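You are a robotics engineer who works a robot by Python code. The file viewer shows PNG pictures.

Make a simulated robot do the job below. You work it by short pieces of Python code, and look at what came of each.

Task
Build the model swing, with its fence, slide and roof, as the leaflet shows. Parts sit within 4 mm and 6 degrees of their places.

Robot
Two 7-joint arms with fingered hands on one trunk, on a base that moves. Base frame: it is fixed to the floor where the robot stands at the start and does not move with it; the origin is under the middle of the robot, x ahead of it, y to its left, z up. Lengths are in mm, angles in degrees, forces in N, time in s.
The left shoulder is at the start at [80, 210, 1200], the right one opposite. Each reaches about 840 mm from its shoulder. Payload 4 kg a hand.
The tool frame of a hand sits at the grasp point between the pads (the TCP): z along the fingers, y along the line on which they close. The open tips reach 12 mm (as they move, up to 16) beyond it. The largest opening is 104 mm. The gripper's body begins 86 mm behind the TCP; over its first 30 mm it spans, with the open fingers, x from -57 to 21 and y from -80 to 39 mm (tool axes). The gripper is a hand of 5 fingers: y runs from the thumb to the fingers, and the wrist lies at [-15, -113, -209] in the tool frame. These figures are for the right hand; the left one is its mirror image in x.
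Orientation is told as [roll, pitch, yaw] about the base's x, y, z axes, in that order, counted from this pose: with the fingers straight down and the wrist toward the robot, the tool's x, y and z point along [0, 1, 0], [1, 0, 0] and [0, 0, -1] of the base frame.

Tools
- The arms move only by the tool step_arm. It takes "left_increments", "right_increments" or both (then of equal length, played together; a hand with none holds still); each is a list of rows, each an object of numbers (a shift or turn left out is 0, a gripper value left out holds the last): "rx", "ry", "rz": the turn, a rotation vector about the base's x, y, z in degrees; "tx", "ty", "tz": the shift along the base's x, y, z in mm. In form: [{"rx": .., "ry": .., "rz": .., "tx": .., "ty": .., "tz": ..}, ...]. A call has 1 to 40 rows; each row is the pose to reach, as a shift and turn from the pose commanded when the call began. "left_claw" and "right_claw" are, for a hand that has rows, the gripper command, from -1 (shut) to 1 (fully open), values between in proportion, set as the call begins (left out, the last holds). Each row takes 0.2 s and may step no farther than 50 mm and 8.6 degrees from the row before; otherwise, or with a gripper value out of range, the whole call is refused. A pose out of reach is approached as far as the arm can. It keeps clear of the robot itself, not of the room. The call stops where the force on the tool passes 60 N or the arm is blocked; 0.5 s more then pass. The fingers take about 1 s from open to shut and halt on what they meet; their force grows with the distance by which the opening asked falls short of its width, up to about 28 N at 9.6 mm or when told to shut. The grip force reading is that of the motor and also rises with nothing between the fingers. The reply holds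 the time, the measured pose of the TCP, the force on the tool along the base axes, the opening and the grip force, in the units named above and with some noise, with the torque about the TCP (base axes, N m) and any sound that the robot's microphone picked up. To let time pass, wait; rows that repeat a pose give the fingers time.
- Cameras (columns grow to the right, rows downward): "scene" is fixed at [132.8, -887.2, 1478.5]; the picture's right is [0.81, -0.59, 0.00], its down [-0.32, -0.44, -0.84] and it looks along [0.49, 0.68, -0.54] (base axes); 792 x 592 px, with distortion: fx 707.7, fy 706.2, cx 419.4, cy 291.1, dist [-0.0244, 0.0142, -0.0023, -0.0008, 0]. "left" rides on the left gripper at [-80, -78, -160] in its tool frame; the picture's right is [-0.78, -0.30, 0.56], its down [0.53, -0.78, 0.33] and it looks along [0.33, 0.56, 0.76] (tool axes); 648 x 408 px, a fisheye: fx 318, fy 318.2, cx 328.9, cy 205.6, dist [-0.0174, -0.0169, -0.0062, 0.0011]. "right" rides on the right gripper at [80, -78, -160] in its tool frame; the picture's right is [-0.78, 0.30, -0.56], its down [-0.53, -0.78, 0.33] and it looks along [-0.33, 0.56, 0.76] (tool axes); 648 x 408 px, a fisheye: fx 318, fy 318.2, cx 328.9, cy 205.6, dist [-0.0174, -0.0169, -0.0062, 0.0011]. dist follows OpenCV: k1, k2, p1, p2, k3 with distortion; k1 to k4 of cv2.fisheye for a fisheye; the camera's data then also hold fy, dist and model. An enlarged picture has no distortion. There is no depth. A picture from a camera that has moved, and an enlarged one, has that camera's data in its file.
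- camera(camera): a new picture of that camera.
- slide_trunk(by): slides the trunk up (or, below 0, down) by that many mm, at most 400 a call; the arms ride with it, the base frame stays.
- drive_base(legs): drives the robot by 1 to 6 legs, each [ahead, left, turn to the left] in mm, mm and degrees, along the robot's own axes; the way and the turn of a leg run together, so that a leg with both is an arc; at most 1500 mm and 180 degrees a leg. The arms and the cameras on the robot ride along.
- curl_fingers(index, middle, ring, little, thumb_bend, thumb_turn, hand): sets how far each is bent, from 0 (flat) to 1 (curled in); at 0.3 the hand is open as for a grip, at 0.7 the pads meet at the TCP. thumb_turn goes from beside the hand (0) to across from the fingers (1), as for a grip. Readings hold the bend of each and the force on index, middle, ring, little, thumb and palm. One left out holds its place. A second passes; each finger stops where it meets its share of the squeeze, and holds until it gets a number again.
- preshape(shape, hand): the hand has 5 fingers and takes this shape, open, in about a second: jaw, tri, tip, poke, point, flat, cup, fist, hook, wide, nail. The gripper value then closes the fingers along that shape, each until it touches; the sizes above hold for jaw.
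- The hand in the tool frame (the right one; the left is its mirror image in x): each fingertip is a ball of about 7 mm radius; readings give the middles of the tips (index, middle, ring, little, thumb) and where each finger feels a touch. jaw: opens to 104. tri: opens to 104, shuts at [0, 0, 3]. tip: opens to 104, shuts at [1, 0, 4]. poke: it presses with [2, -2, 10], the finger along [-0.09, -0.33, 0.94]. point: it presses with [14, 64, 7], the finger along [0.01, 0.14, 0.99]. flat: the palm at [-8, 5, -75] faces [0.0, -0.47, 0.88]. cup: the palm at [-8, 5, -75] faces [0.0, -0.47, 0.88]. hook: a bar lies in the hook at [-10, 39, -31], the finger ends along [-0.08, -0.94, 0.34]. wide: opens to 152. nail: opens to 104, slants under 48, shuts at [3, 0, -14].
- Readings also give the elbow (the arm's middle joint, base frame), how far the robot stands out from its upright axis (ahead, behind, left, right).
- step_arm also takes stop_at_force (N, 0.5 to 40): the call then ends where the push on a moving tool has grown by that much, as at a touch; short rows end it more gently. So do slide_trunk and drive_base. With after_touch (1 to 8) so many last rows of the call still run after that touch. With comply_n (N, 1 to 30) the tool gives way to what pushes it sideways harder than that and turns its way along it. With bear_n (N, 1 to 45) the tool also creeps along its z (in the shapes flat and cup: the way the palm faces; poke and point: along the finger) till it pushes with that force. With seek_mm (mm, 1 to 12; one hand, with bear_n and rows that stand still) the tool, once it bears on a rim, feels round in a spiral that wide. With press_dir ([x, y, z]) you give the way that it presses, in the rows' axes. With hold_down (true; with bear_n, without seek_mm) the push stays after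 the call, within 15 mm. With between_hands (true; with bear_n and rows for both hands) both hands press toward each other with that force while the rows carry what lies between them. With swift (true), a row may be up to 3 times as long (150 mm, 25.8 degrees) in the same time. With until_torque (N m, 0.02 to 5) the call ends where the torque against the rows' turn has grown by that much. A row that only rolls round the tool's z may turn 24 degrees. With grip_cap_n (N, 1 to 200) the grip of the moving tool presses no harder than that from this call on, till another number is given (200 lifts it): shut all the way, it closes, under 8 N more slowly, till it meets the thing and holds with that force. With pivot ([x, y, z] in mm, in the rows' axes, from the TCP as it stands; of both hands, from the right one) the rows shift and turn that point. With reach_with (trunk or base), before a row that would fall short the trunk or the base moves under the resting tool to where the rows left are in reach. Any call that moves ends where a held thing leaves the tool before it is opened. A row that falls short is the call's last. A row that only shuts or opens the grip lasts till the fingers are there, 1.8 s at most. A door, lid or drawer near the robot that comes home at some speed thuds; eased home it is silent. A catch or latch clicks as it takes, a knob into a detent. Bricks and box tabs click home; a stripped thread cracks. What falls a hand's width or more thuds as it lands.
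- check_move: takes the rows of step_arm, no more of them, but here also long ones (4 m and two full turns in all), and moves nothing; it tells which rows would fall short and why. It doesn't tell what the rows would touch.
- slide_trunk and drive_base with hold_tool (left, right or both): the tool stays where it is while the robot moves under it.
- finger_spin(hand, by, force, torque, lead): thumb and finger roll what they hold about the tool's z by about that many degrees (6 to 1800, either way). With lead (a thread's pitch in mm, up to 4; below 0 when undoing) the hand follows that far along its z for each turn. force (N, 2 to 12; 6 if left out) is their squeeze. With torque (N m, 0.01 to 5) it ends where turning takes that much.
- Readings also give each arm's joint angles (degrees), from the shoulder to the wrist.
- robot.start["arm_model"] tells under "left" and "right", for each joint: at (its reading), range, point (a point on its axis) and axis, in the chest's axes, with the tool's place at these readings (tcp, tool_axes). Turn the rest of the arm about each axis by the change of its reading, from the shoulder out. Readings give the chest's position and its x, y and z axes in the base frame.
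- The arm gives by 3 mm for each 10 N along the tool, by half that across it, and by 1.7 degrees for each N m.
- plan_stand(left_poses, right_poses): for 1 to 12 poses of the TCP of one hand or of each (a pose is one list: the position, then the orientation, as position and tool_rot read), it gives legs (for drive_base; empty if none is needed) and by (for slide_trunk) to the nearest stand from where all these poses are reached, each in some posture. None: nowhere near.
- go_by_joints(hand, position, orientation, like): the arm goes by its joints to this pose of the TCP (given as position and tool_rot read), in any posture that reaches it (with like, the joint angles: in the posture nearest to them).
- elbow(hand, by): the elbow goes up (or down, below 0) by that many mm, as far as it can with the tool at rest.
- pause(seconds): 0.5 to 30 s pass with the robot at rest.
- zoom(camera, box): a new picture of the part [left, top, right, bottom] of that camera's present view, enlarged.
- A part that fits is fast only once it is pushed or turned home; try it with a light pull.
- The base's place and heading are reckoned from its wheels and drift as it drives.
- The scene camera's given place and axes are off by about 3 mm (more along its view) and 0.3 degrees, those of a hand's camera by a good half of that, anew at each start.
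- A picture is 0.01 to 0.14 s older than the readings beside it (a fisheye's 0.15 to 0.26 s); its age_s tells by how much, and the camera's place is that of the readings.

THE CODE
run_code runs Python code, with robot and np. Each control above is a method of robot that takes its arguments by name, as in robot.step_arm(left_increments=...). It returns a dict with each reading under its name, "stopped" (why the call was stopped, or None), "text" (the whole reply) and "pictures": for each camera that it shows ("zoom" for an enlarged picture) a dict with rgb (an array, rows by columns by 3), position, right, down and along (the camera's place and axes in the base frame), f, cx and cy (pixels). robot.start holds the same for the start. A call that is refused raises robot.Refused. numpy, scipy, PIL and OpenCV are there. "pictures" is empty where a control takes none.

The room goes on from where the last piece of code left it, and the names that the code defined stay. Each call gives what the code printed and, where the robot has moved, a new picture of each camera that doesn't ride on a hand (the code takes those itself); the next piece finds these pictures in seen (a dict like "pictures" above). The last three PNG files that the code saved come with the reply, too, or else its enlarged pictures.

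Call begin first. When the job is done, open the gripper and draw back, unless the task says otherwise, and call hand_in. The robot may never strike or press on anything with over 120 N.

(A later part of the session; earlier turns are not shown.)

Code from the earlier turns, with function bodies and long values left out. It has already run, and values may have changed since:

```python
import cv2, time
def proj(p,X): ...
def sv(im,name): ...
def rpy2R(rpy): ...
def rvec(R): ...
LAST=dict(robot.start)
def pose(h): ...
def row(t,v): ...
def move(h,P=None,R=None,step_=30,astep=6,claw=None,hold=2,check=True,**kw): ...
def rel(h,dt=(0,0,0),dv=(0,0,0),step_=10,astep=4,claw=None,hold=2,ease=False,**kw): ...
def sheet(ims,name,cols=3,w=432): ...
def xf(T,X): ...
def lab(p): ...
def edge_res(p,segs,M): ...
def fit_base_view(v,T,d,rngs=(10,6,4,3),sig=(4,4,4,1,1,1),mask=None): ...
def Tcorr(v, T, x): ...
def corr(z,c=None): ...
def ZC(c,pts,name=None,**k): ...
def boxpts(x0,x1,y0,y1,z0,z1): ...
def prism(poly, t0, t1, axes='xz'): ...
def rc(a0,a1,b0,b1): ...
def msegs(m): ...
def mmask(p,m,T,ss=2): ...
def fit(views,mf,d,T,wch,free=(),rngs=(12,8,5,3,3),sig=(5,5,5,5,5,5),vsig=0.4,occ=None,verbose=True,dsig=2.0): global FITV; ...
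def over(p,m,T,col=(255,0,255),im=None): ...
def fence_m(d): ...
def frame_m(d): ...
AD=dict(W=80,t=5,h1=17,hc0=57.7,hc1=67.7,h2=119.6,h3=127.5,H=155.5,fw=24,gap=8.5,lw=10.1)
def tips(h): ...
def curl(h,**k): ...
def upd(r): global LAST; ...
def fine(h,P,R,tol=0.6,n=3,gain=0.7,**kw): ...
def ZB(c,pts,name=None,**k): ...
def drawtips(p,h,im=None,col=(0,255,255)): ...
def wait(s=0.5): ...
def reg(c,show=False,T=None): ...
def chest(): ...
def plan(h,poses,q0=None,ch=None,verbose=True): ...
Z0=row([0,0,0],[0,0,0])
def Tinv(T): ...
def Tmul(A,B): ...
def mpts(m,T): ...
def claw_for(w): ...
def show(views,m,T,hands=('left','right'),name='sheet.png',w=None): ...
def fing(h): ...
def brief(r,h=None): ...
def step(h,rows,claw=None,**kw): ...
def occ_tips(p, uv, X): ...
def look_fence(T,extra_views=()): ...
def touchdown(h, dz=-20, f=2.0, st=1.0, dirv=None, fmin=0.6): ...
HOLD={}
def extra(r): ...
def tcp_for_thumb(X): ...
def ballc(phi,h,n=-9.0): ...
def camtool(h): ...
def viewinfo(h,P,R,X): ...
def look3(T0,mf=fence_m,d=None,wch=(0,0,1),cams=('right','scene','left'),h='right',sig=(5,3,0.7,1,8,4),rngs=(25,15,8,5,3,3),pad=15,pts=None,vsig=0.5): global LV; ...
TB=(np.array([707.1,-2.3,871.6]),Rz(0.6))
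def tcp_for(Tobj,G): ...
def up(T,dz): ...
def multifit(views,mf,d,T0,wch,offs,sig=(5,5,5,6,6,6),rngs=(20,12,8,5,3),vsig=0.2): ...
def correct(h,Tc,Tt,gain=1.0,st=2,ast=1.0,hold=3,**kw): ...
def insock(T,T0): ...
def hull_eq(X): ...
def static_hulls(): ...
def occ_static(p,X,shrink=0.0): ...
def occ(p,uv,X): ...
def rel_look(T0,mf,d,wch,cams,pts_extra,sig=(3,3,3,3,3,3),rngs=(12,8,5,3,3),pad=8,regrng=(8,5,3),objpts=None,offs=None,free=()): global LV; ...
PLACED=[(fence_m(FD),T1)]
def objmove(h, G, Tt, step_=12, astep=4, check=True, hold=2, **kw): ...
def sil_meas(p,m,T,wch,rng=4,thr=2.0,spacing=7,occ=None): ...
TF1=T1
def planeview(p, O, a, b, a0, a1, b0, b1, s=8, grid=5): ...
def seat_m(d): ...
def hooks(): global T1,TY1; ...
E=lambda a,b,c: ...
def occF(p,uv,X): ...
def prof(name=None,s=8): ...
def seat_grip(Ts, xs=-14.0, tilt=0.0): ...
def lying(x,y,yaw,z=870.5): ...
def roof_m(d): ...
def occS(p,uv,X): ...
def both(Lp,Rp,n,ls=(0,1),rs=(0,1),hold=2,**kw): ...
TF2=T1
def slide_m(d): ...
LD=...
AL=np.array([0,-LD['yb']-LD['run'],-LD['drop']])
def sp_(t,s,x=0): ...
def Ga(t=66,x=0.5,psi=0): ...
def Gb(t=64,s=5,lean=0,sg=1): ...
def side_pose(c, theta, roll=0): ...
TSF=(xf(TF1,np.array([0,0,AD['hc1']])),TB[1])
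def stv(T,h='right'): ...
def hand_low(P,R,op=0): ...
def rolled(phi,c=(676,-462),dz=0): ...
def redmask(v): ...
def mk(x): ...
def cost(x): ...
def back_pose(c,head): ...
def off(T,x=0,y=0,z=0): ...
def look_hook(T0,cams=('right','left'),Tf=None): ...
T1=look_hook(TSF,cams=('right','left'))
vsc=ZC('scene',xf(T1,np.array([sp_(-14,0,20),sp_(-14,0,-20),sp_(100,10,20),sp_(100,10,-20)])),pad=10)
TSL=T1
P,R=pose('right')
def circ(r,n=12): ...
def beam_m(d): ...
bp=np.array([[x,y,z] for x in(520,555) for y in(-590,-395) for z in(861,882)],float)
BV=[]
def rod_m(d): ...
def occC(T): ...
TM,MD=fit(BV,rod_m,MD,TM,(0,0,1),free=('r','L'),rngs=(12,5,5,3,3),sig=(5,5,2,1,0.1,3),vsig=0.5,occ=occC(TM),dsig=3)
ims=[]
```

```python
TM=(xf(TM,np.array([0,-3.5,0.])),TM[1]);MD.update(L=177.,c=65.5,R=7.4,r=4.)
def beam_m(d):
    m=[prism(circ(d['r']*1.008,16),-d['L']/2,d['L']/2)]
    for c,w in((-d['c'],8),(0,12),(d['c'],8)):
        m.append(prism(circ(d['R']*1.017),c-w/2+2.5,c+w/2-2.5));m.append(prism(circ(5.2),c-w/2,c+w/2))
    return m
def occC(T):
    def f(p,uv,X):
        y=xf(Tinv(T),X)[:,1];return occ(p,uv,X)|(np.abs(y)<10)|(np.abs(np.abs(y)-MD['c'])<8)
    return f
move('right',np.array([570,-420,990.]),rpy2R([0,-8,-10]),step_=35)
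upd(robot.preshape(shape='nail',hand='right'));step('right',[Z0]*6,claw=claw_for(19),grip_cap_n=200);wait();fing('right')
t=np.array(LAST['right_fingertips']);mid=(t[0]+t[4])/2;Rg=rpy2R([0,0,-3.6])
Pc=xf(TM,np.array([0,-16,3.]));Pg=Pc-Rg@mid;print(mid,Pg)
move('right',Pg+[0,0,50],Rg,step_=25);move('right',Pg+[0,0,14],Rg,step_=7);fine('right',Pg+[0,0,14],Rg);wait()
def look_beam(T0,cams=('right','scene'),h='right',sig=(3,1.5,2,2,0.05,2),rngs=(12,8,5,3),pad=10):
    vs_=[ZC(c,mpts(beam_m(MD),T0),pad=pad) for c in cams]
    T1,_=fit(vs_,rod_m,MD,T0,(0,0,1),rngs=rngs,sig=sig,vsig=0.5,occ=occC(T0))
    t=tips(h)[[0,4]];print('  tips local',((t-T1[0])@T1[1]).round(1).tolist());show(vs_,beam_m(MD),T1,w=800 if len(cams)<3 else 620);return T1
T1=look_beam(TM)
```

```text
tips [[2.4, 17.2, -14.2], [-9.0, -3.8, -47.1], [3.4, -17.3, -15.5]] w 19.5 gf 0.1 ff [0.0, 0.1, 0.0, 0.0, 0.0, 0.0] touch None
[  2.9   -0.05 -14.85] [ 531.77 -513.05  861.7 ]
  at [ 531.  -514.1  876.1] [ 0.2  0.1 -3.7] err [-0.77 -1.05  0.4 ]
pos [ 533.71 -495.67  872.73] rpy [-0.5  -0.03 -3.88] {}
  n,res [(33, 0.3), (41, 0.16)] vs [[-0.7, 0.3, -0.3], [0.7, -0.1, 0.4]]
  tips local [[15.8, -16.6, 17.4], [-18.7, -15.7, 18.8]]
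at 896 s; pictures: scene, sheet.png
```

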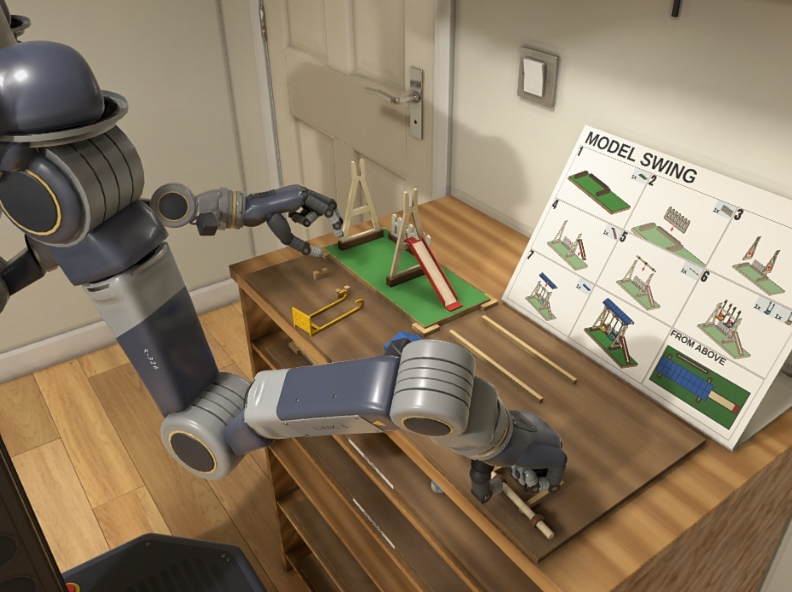

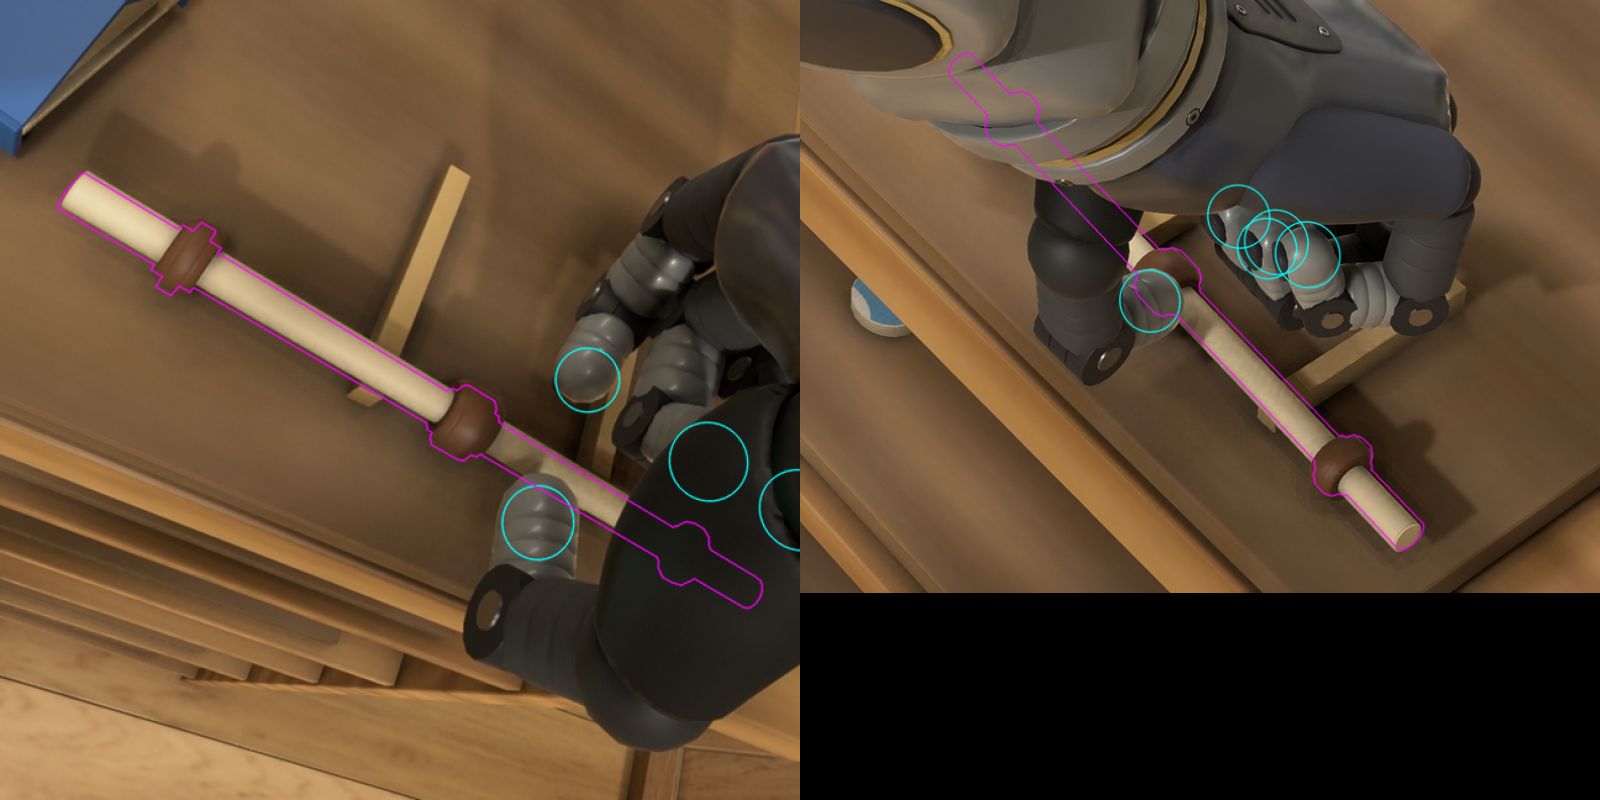

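```python
TM=((T1[0]+TM[0])/2,TM[1]);P,R=pose('right');Pt=P+np.array([1.2,1.2,-15.2])
move('right',Pt+[0,0,1],R,step_=3,stop_at_force=3);wait();fine('right',Pt,R,n=1);wait()
print(xf(Tinv(TM),tips('right')[[0,4]]))
r=step('right',[Z0]*7,claw=-1,grip_cap_n=5);print(r['stopped']);wait();fing('right');print(LAST['right_mean force'])
HOLD['right']=True;P0=pose('right')
r=rel('right',(0,0,7),step_=3);wait();fing('right')
T1=look_beam((TM[0]+[0,0,6],TM[1]),sig=(3,1.5,3,4,0.05,4),rngs=(20,12,8,5,3))
```

```text
at [ 533.  -512.9  860.9] [ 0.2  0.1 -3.7] err [0.8 0.3 0. ]
[[ 18.05 -15.64   2.04]
 [-16.45 -14.57   3.41]]
None
  tips [[4.1, 6.4, -13.6], [-8.4, -2.3, -57.4], [3.4, -12.0, -15.8]] w 3.4 gf 4.8 ff [3.8, 0.0, 0.1, 0.0, 3.8, 0.1] touch [[4.0, 0.6, -12.9], None, None, None, [3.4, -5.3, -14.2]]
[0.27, 0.2, 0.08]
  tips [[4.1, 6.4, -13.6], [-8.4, -2.3, -57.4], [3.4, -12.0, -15.8]] w 3.4 gf 5.1 ff [3.6, 0.0, 0.0, 0.1, 3.7, 0.0] touch [[4.5, 0.5, -13.0], None, None, None, [3.4, -6.0, -13.8]]
pos [ 530.92 -494.85  878.39] rpy [-1.8  -0.05  0.08] {}
  n,res [(22, 0.23), (37, 0.18)] vs [[-0.1, 0.0, -0.1], [0.2, -0.0, 0.1]]
  tips local [[8.3, -13.6, 3.0], [-10.1, -13.2, 5.2]]
at 905 s; pictures: scene, sheet.png
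```

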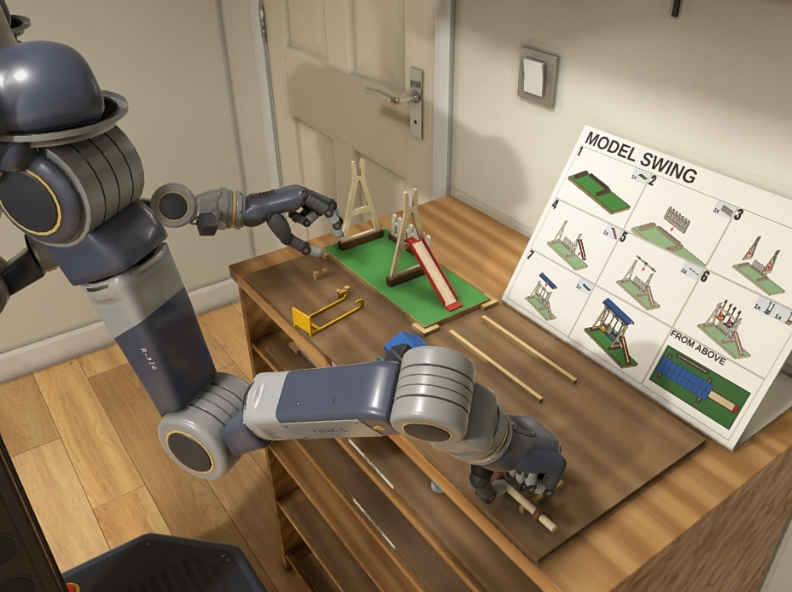

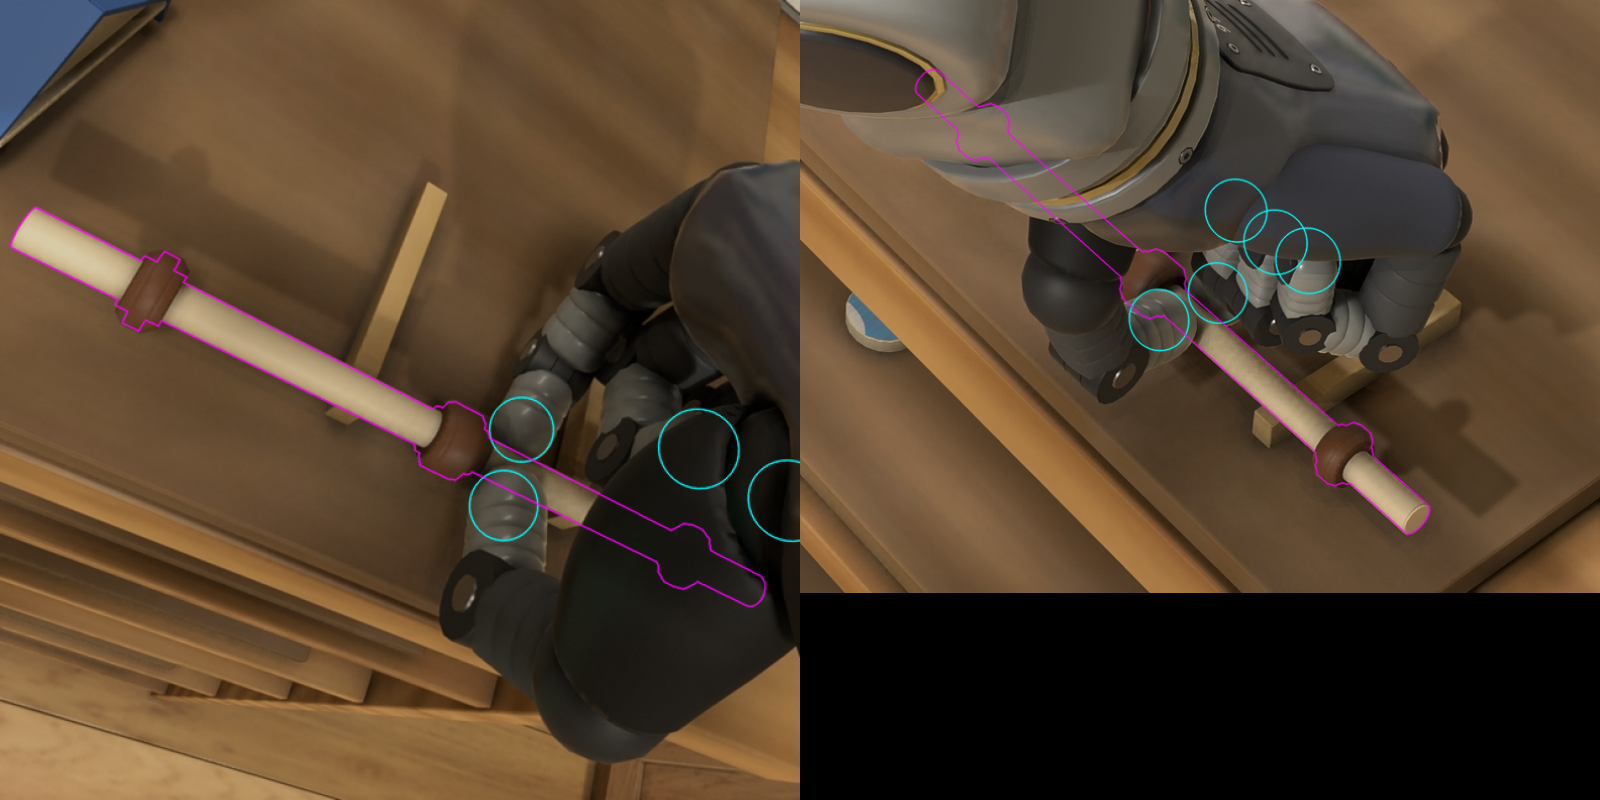

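```python
robot.pause(seconds=5);wait();fing('right')
T1=look_beam(T1,sig=(3,1.5,3,4,0.05,4),rngs=(20,12,8,5,3))
```

```text
tips [[4.1, 6.4, -13.6], [-8.4, -2.3, -57.4], [3.0, -11.7, -15.1]] w 2.5 gf 5.0 ff [3.9, 0.1, 0.0, 0.0, 3.9, 0.0] touch [[2.6, 0.4, -12.7], None, None, None, [3.1, -5.7, -12.6]]
pos [ 530.66 -494.9   877.63] rpy [-3.53 -0.06 -0.48] {}
  n,res [(23, 0.12), (37, 0.14)] vs [[-0.2, 0.0, -0.1], [0.2, -0.0, 0.1]]
  tips local [[8.7, -13.6, 3.3], [-9.4, -13.8, 4.9]]
at 910 s; pictures: scene, sheet.png
```

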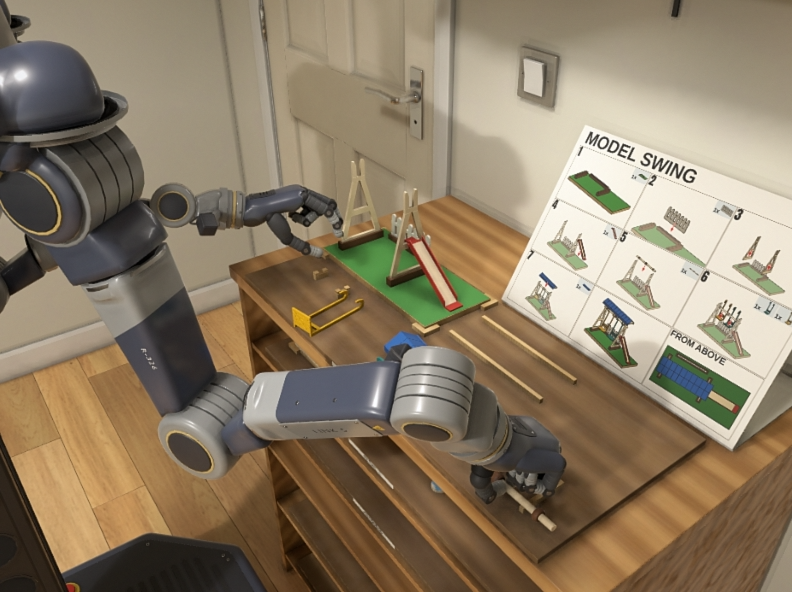

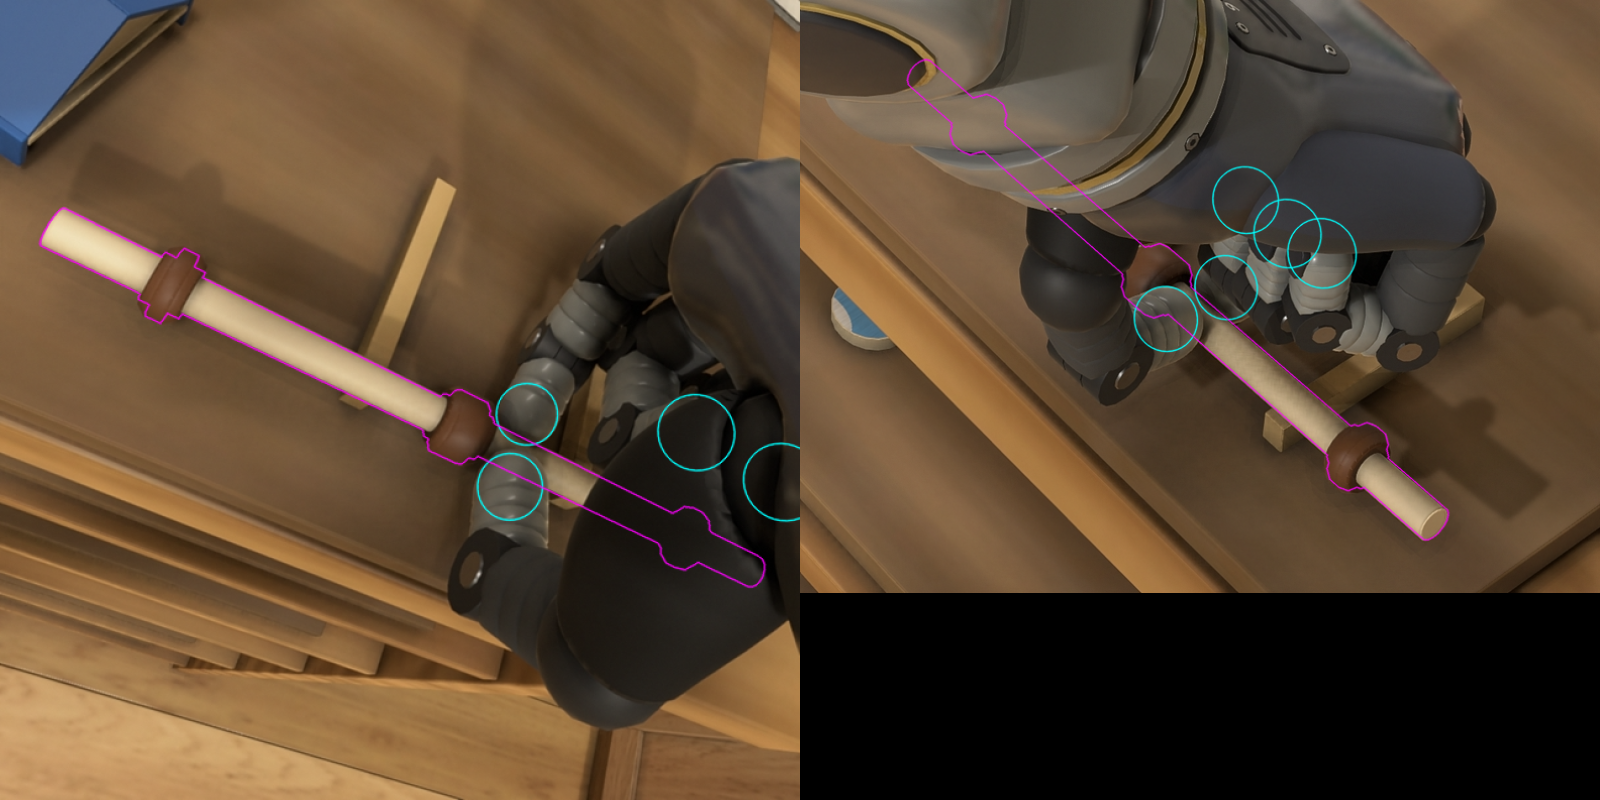

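```python
TMF=((xf(TF1,np.array([0,0,131.5]))+xf(TF2,np.array([0,0,131.5])))/2,TB[1]);print(TMF[0],xf(TF1,np.array([0,0,150.])),xf(TF2,np.array([0,0,150.])))
GM=Tmul(Tinv(pose('right')),(T1[0],E(-3.5,0,-0.5)))
for P_,e in(((690,190,1010),(-30,-20,-40)),((680,200,1020),(-50,-10,-20)),((650,190,1000),(-30,-30,-40))):
    R_=rpy2R(e);print(viewinfo('left',np.array(P_,float),R_,xf(TF2,np.array([0,0,150.]))),viewinfo('left',np.array(P_,float),R_,xf(TF1,np.array([0,0,150.]))));plan('left',[(np.array([585,150,980.]),rpy2R([-20,-30,-20])),(np.array(P_,float),R_)])
plan('right',[tcp_for((np.array([600,-330,940.]),E(0,0,0)),GM),tcp_for((np.array([630,-20,1050.]),E(0,0,0)),GM),tcp_for(up(TMF,40),GM),tcp_for(TMF,GM)])
```

```text
[ 707.51   -1.96 1004.2 ] [ 708.65  -77.01 1022.48] [ 706.45   73.1  1022.92]
(array([ 594.,  285., 1151.]), np.float64(272.0), np.float64(394.0), np.float64(151.0)) (array([ 594.,  285., 1151.]), np.float64(402.0), np.float64(444.0), np.float64(96.0))
left [585. 150. 980.] err 0.0 path 0.0 q [ 34.  -1. -10. 122.  56. -77. -31.] margin 25.0 elbow [205. 199. 918.] wrist [ 432.  297. 1089.]
left [ 690.  190. 1010.] err 0.0 path 0.0 q [ 30.  43. -11.  74.  72. -97. -33.] margin 18.0 elbow [390. 307. 985.] wrist [ 638.  387. 1134.]
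(array([ 605.,  303., 1168.]), np.float64(290.0), np.float64(422.0), np.float64(181.0)) (array([ 605.,  303., 1168.]), np.float64(421.0), np.float64(484.0), np.float64(151.0))
left [585. 150. 980.] err 0.0 path 0.0 q [ 34.  -1. -10. 122.  56. -77. -31.] margin 25.0 elbow [205. 199. 918.] wrist [ 432.  297. 1089.]
left [ 680.  200. 1020.] err 0.0 path 0.0 q [ 32.  39.  -7.  77.  72. -96.  -9.] margin 19.0 elbow [373. 302. 972.] wrist [ 613.  405. 1121.]
(array([ 537.,  299., 1116.]), np.float64(298.0), np.float64(355.0), np.float64(154.0)) (array([ 537.,  299., 1116.]), np.float64(425.0), np.float64(415.0), np.float64(113.0))
left [585. 150. 980.] err 0.0 path 0.0 q [ 34.  -1. -10. 122.  56. -77. -31.] margin 25.0 elbow [205. 199. 918.] wrist [ 432.  297. 1089.]
left [ 650.  190. 1000.] err 0.0 path 0.0 q [ 34.  32.  -8.  83.  79. -97. -40.] margin 18.0 elbow [342. 290. 952.] wrist [ 584.  399. 1094.]
right [ 602. -346.  930.] err 0.0 path 0.0 q [ 32.  21.  -1. 109.  20. -97. -18.] margin 18.0 elbow [ 301. -258.  931.] wrist [ 488. -369. 1138.]
right [ 632.  -36. 1040.] err 0.0 path 0.0 q [ -11.   44.  -20.  106.   -3. -115.   33.] margin 0.0 elbow [ 420. -179.  991.] wrist [ 518.  -59. 1248.]
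right [ 710.  -18. 1034.] err 0.0 path 0.0 q [ -12.   51.  -19.   87.   -1. -103.   32.] margin 12.0 elbow [ 446. -171. 1016.] wrist [ 596.  -42. 1242.]
right [710. -18. 994.] err 0.0 path 0.0 q [-11.  46. -20.  87.  -2. -98.  32.] margin 17.0 elbow [ 426. -178.  996.] wrist [ 596.  -42. 1202.]
at 910 s; pictures: none, as the robot has not moved
```

```python
def look_bf(T0,cams=('right','left','scene'),sig=(4,3,4,4,0.05,4),rngs=(25,15,8,5,3)):
    out=[];m=beam_m(MD);fm=frame_m(AD)
    for c in cams:
        pts_=np.r_[mpts(m,T0),xf(TF1,np.array([[-20,0,90],[20,0,90.]])),xf(TF2,np.array([[-20,0,90],[20,0,90.]]))]
        out.append(ZC(c,pts_,pad=8))
    T1,_=fit(out,rod_m,MD,T0,(0,0,1),rngs=rngs,sig=sig,vsig=0.6,occ=occC(T0))
    sheet([over(v,m,T1,im=over(v,fm,TF1,im=over(v,fm,TF2))) for v in out],'sheet.png',3,660)
    print('  at forks',xf(Tinv(TMF),xf(T1,np.array([[0,75,0],[0,0,0],[0,-75,0.]]))).round(1).tolist());global LV;LV=out;return T1
rel('right',(4,0,22),step_=8,hold=0)
r=both((np.array([590,130,975.]),rpy2R([-20,-30,-20])),tcp_for((np.array([660,-300,1020.]),E(1,0,0.6)),GM),12,hold=0)
if not r['stopped']:
    r=both((np.array([650,190,1000.]),rpy2R([-30,-30,-40])),tcp_for((np.array([700,-170,1058.]),E(2,0,0.6)),GM),8,hold=0)
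if not r['stopped']:
    move('right',*tcp_for((TMF[0]+[0,0,50],E(2.5,0,0.6)),GM),step_=30);wait()
fing('right')
T0=Tmul(pose('right'),GM);T1=look_bf((T0[0],E(0,0,0.6)))
```

```text
tips [[4.1, 6.4, -13.6], [-8.4, -2.3, -57.4], [3.9, -10.4, -15.2]] w 2.5 gf 5.3 ff [3.8, 0.0, 0.0, 0.0, 3.7, 0.0] touch [[3.2, 0.5, -12.8], None, None, None, [3.1, -5.8, -13.0]]
pos [ 709.66   -2.01 1052.64] rpy [ 1.1  -0.01  0.14] {}
  n,res [(21, 0.32), (24, 0.45), (21, 1.2)] vs [[-0.3, 0.3, -0.0], [-0.2, -0.1, -0.0], [0.5, -0.2, 0.1]]
  at forks [[2.8, 74.9, 49.9], [2.2, -0.1, 48.4], [1.5, -75.1, 47.0]]
at 920 s; pictures: scene, sheet.png
```

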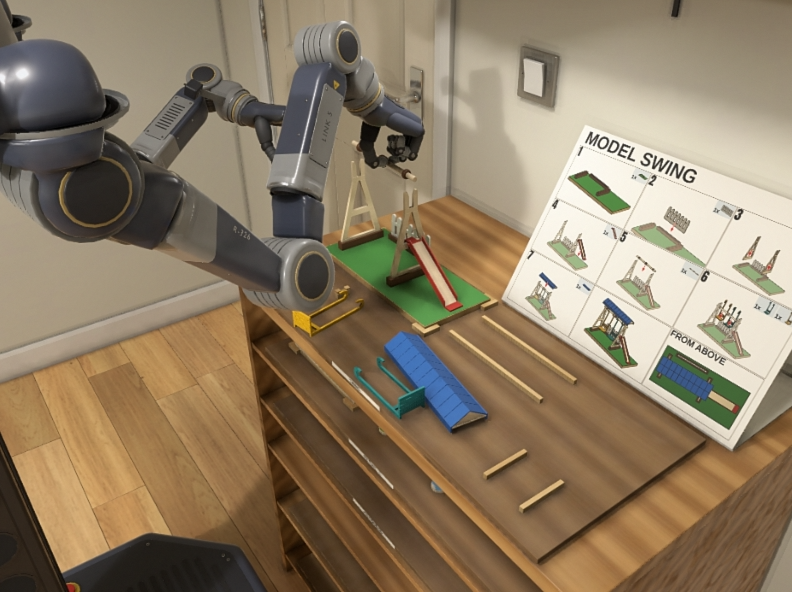

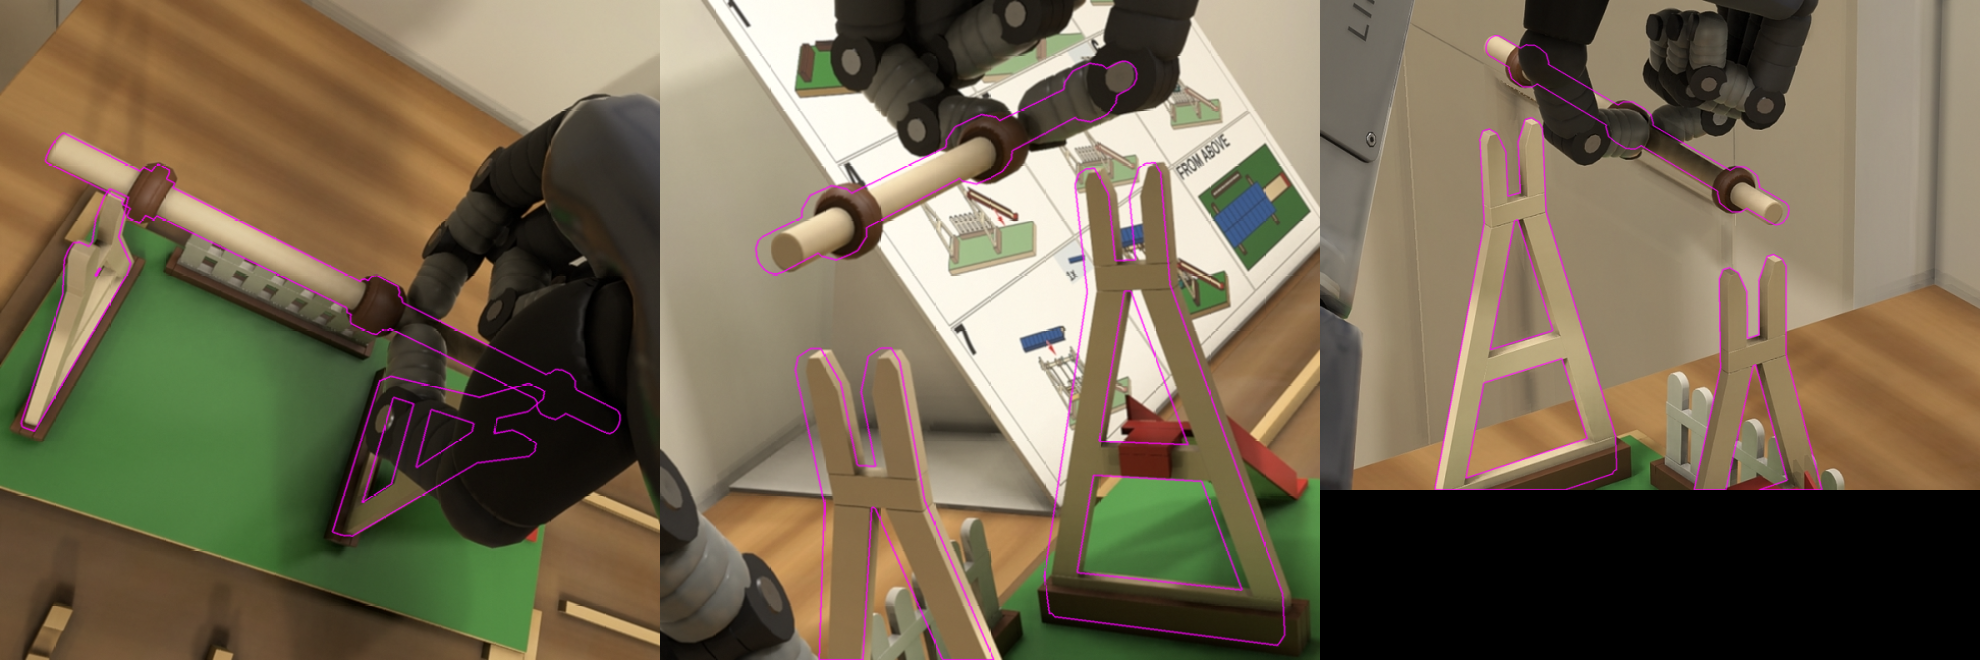

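```python
def frames_m(d):
    return [(xf(Tmul(Tinv(TMF),T),V),Ed) for T in(TF1,TF2) for V,Ed in frame_m(AD)]
def tie(v,excl=(),rngs=(25,15,8,5,3),wch=(0,0,1)):
    Ks=[cv2.dilate(mmask(v,m,T,1),np.ones((15,15),np.uint8)) for m,T in excl]
    def oc(p,uv,X):
        o=occ(p,uv,X)|(X[:,2]<892)
        for K in Ks:o=o|(K[np.clip(uv[:,1].astype(int),0,K.shape[0]-1),np.clip(uv[:,0].astype(int),0,K.shape[1]-1)]>0)
        return o
    Tv,_=fit([v],frames_m,{},TMF,wch,rngs=rngs,sig=(2,2,2,.25,.25,.25),vsig=0.01,occ=oc,verbose=False)
    M=sil_meas(v,frames_m({}),Tv,wch,3,occ=oc);e=np.median(np.abs(edge_res(v,xf(Tv,msegs(frames_m({}))),M))) if len(M) else 9
    print('  ',v['cam'],'off',(Tv[0]-TMF[0]).round(1),'n',len(M),'e %.2f'%e)
    if len(M)<20 or e>0.8: return v
    A=Tmul(TMF,Tinv(Tv));q=dict(v);q['position']=xf(A,v['position'])
    for k in('right','down','along'):q[k]=A[1]@v[k]
    return q
def look_bf(T0,cams=('right','left','scene'),sig=(3,3,3,3,0.05,3),rngs=(15,8,5,3)):
    m=beam_m(MD);pts_=np.r_[mpts(m,T0),xf(TF1,np.array([[-25,0,60],[25,0,60.]])),xf(TF2,np.array([[-25,0,60],[25,0,60.]]))]
    out=[ZC(c,pts_,pad=8) for c in cams];out=[tie(v,[(m,T0)]) for v in out]
    T1,_=fit(out,rod_m,MD,T0,(0,0,1),rngs=rngs,sig=sig,vsig=0.3,occ=occC(T0))
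    sheet([over(v,m,T1,im=over(v,frames_m({}),TMF)) for v in out],'sheet.png',3,660)
    print('  at forks',xf(Tinv(TMF),xf(T1,np.array([[0,75,0],[0,0,0],[0,-75,0.]]))).round(1).tolist());global LV;LV=out;return T1
Tc=(T1[0]+[-0.5,0,0],E(1.1,0,-0.1))
T1=correct('right',Tc,(TMF[0]+[0,0,30],E(0.3,0,0.7)),st=6,ast=0.5,hold=2)
T1=look_bf(T1);fing('right')
```

```text
right off [0.5 0.2 0.8] n 40 e 0.29
   left off [-2.6  0.5  0.7] n 131 e 0.28
   scene off [-0.2 -0.  -0.2] n 171 e 0.25
pos [ 706.92   -1.8  1034.44] rpy [0.28 0.14 0.72] {}
  n,res [(26, 0.24), (19, 0.37), (25, 1.26)] vs [[-0.2, -0.0, -0.1], [0.1, 0.1, 0.0], [0.1, -0.0, 0.0]]
  at forks [[-0.8, 75.2, 30.6], [-0.6, 0.2, 30.2], [-0.4, -74.8, 29.9]]
  tips [[4.1, 6.4, -13.6], [-8.4, -2.3, -57.4], [3.9, -10.4, -15.2]] w 2.5 gf 5.0 ff [4.0, 0.0, 0.1, 0.0, 3.7, 0.0] touch [[3.1, 1.4, -12.5], None, None, None, [2.8, -6.7, -12.9]]
at 922 s; pictures: scene, sheet.png
```

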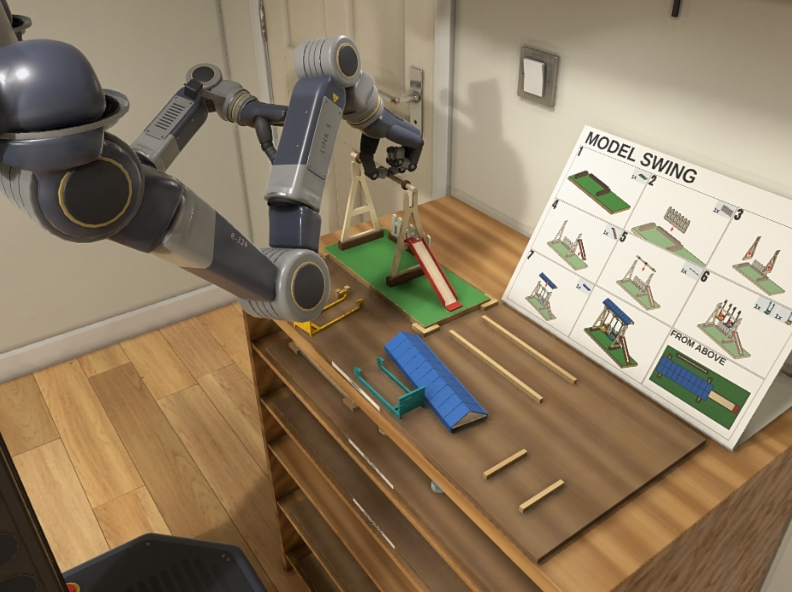

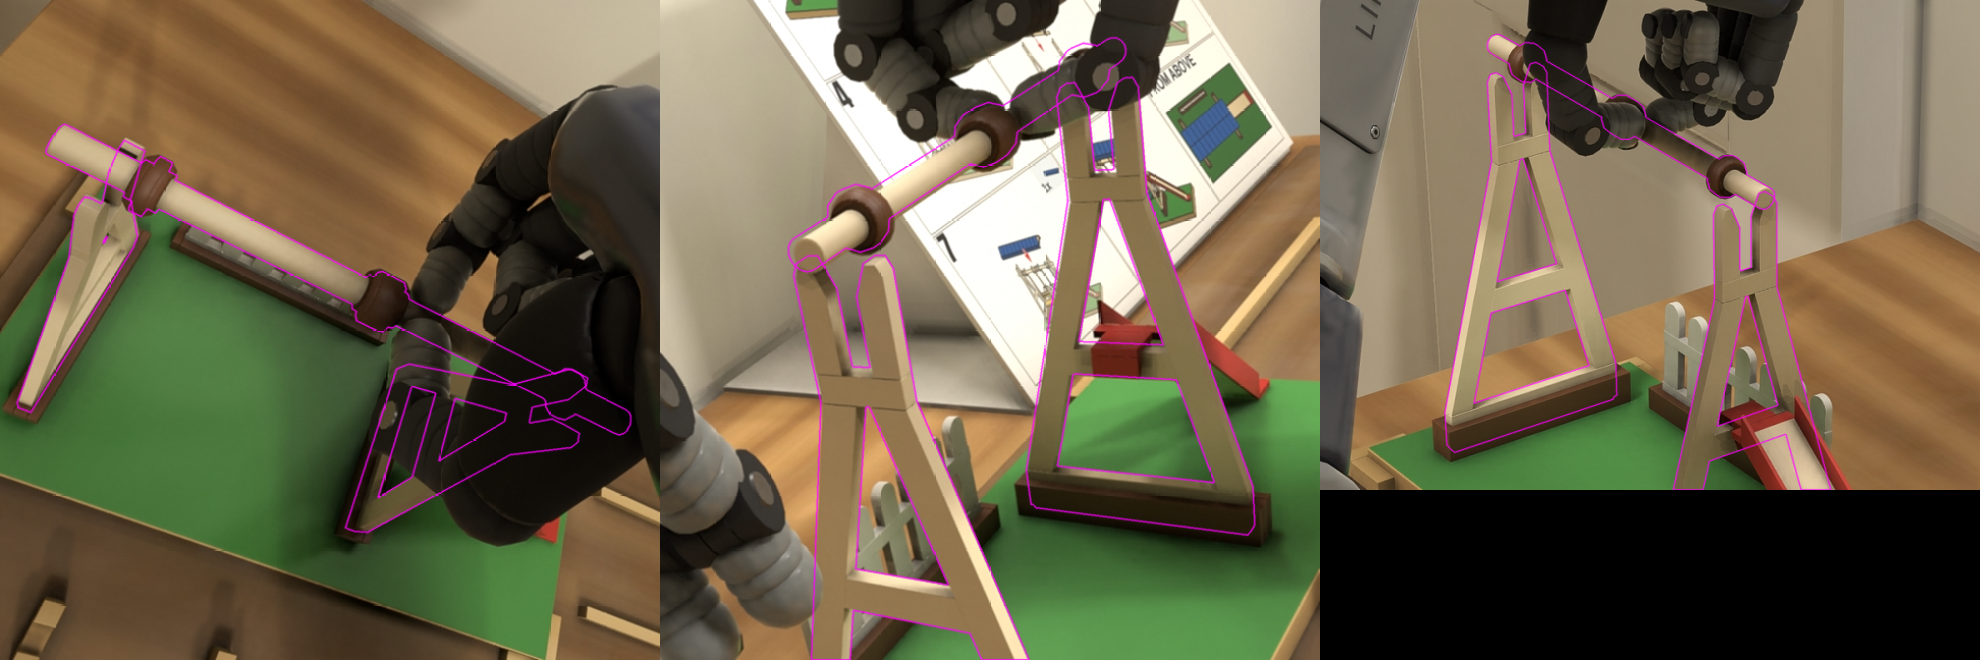

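```python
r=step('right',[row((0.5,0,-k),(0,0,0)) for k in np.arange(2,19,2)],stop_at_force=2.5);wait();fing('right');print(LAST['right_mean force'],pose('right')[0])
T1=look_bf((T1[0]+[0.5,0,-17],T1[1]))
```

```text
tips [[4.1, 6.4, -13.6], [-8.4, -2.3, -57.4], [3.9, -10.4, -15.2]] w 2.5 gf 5.4 ff [3.9, 0.1, 0.0, 0.1, 3.6, 0.1] touch [[3.0, 0.8, -12.0], None, None, None, [2.8, -7.0, -12.9]]
[0.06, 0.13, -0.13] [ 708.6  -18.3 1006.6]
   right off [-0.  -0.   1.3] n 56 e 0.09
   left off [-2.5 -0.2  0. ] n 93 e 0.21
   scene off [-0.5 -0.2 -0. ] n 167 e 0.21
pos [ 706.78   -2.29 1017.23] rpy [-0.49  0.14  0.48] {}
  n,res [(24, 0.29), (33, 0.87), (22, 0.85)] vs [[0.1, -0.0, 0.0], [-0.1, -0.0, -0.1], [0.0, 0.0, 0.1]]
  at forks [[-0.6, 74.7, 12.4], [-0.7, -0.3, 13.0], [-0.9, -75.3, 13.7]]
at 924 s; pictures: scene, sheet.png
```

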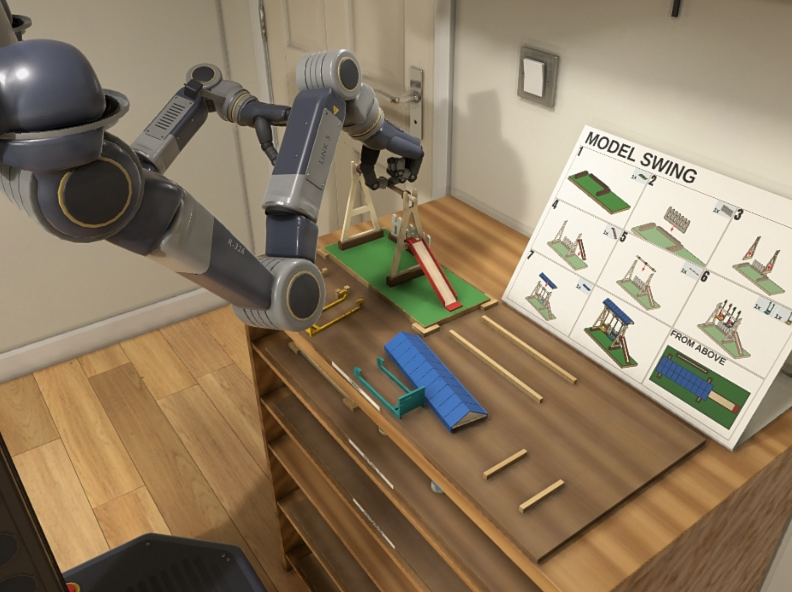

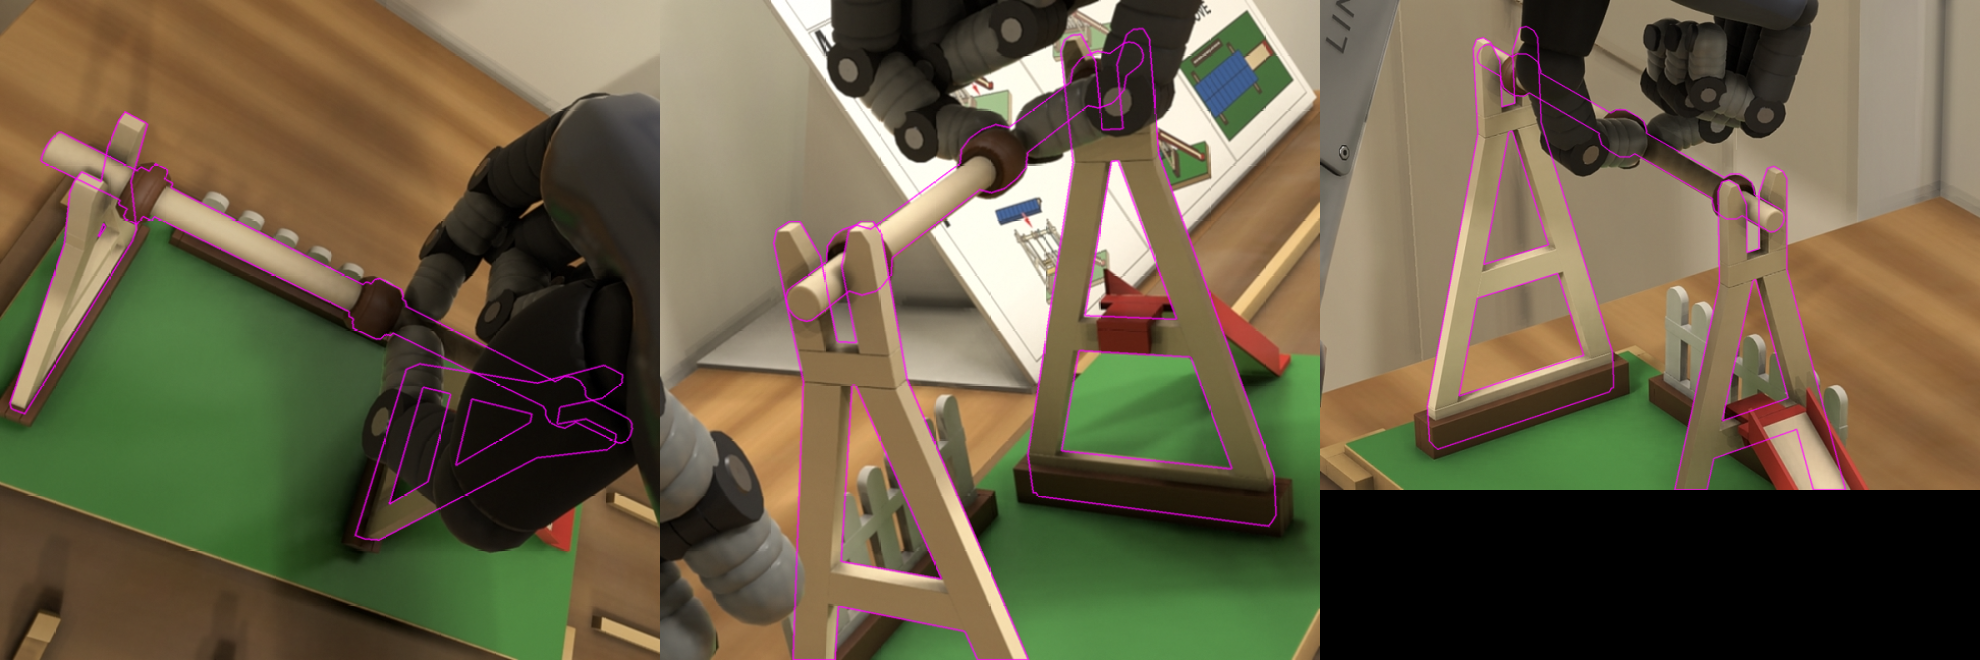

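```python
r=step('right',[row((0.4,0.3,-k),(0,0,0)) for k in(2,4,6,8,10,11.5,12.5,13.3,14,14)],stop_at_force=2.5);wait();fing('right');print(LAST['right_mean force'],pose('right')[0])
step('right',[Z0]*5,claw=claw_for(24));HOLD['right']=False;fing('right')
rel('right',(0,0,30),step_=6);rel('right',(-15,-10,25),step_=12);wait()
T1=look_bf(TMF)
```

```text
tips [[4.1, 6.4, -13.6], [-8.4, -2.3, -57.4], [3.2, -10.9, -15.7]] w 3.1 gf 5.3 ff [4.4, 0.1, 0.0, 0.0, 4.7, 0.1] touch [[4.0, 0.7, -12.8], None, None, None, [2.7, -5.9, -13.0]]
[-0.24, -0.11, 1.92] [710.6 -18.7 993.8]
  tips [[2.2, 19.4, -13.9], [-7.6, -4.3, -46.9], [2.2, -20.9, -15.7]] w 25.1 gf 0.1 ff [0.0, 0.1, 0.1, 0.1, 0.0, 0.0] touch None
   right off [1.7 0.5 0.6] n 48 e 0.33
   left off [-2.6 -0.1 -0. ] n 88 e 0.23
   scene off [-0.3  0.1 -0.3] n 137 e 0.20
pos [ 707.32   -1.79 1004.22] rpy [ 0.25 -0.    0.98] {}
  n,res [(31, 0.18), (40, 0.28), (39, 0.7)] vs [[0.1, -0.1, 0.0], [0.1, 0.0, 0.1], [-0.1, 0.0, -0.1]]
  at forks [[-0.7, 75.2, 0.3], [-0.2, 0.2, 0.0], [0.3, -74.8, -0.3]]
at 932 s; pictures: scene, sheet.png
```

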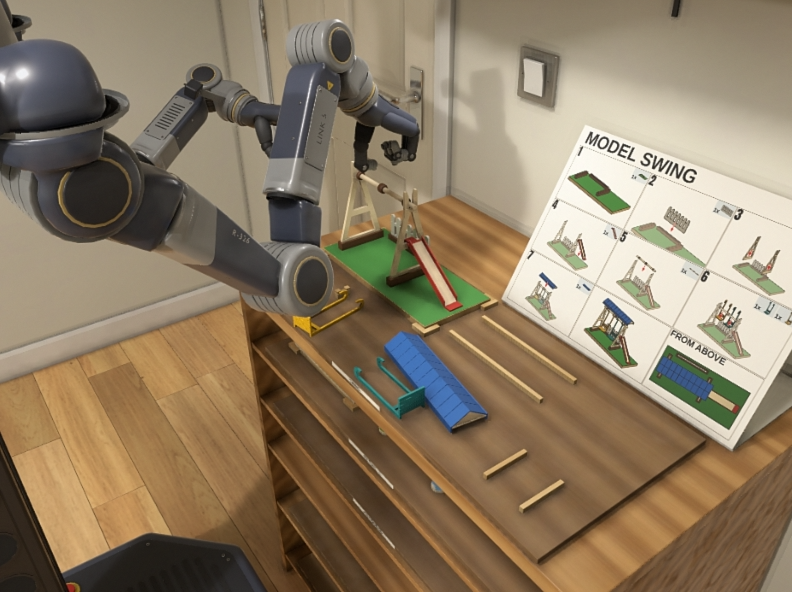

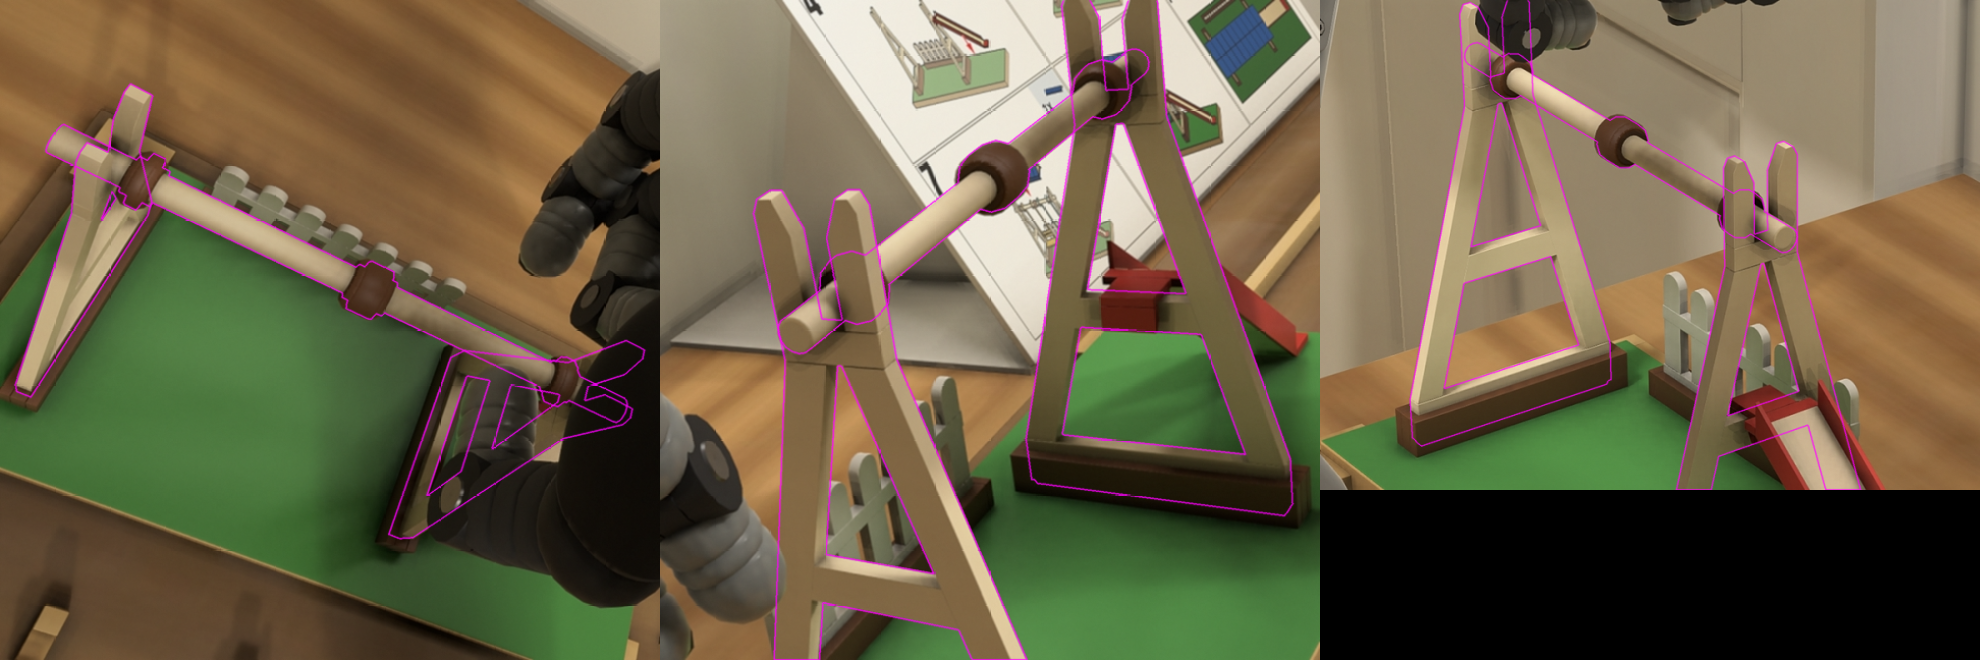

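```python
TBM=T1;PLACED.append((beam_m(MD),TBM));SH_=static_hulls()
rel('right',(-20,-100,15),step_=25)
Pr=np.array([700,-520,1010.]);Rr=rpy2R([0,-30,10]);plan('right',[(np.array([660,-300,1040.]),rpy2R([0,-15,0])),(Pr,Rr)])
move('right',np.array([660,-300,1040.]),rpy2R([0,-15,0]),step_=35);move('right',Pr,Rr,step_=35)
upd(robot.preshape(shape='tri',hand='right'));step('right',[Z0]*5,claw=claw_for(22),grip_cap_n=200);wait()
# leaflet plane: bottom x=795, leaning back 29 deg
def leaf(y,s): return np.array([797+s*np.sin(np.radians(29)),y,853+s*np.cos(np.radians(29))])
for nm,(y0,y1,s0,s1) in dict(v0=(-345,-470,5,90),v1=(-475,-610,90,180),v2=(-205,-340,5,90)).items():
    v=ZC('right',np.array([leaf(y,s) for y in(y0,y1) for s in(s0,s1)]),pad=0);globals()['L'+nm]=v;sv(cv2.resize(v['rgb'],None,fx=1.6,fy=1.6,interpolation=cv2.INTER_CUBIC),nm+'.png')
```

```text
right [ 660. -300. 1040.] err 0.0 path 0.0 q [ 24.  31.  -2. 115.  18. -96. -11.] margin 19.0 elbow [ 354. -264.  953.] wrist [ 496. -315. 1213.]
right [ 700. -520. 1010.] err 0.0 path 0.0 q [ 45.  44.  13.  72.  50. -82. -59.] margin 33.0 elbow [ 368. -343.  991.] wrist [ 503. -570. 1134.]
at 943 s; pictures: scene, v0.png, v1.png, v2.png
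```

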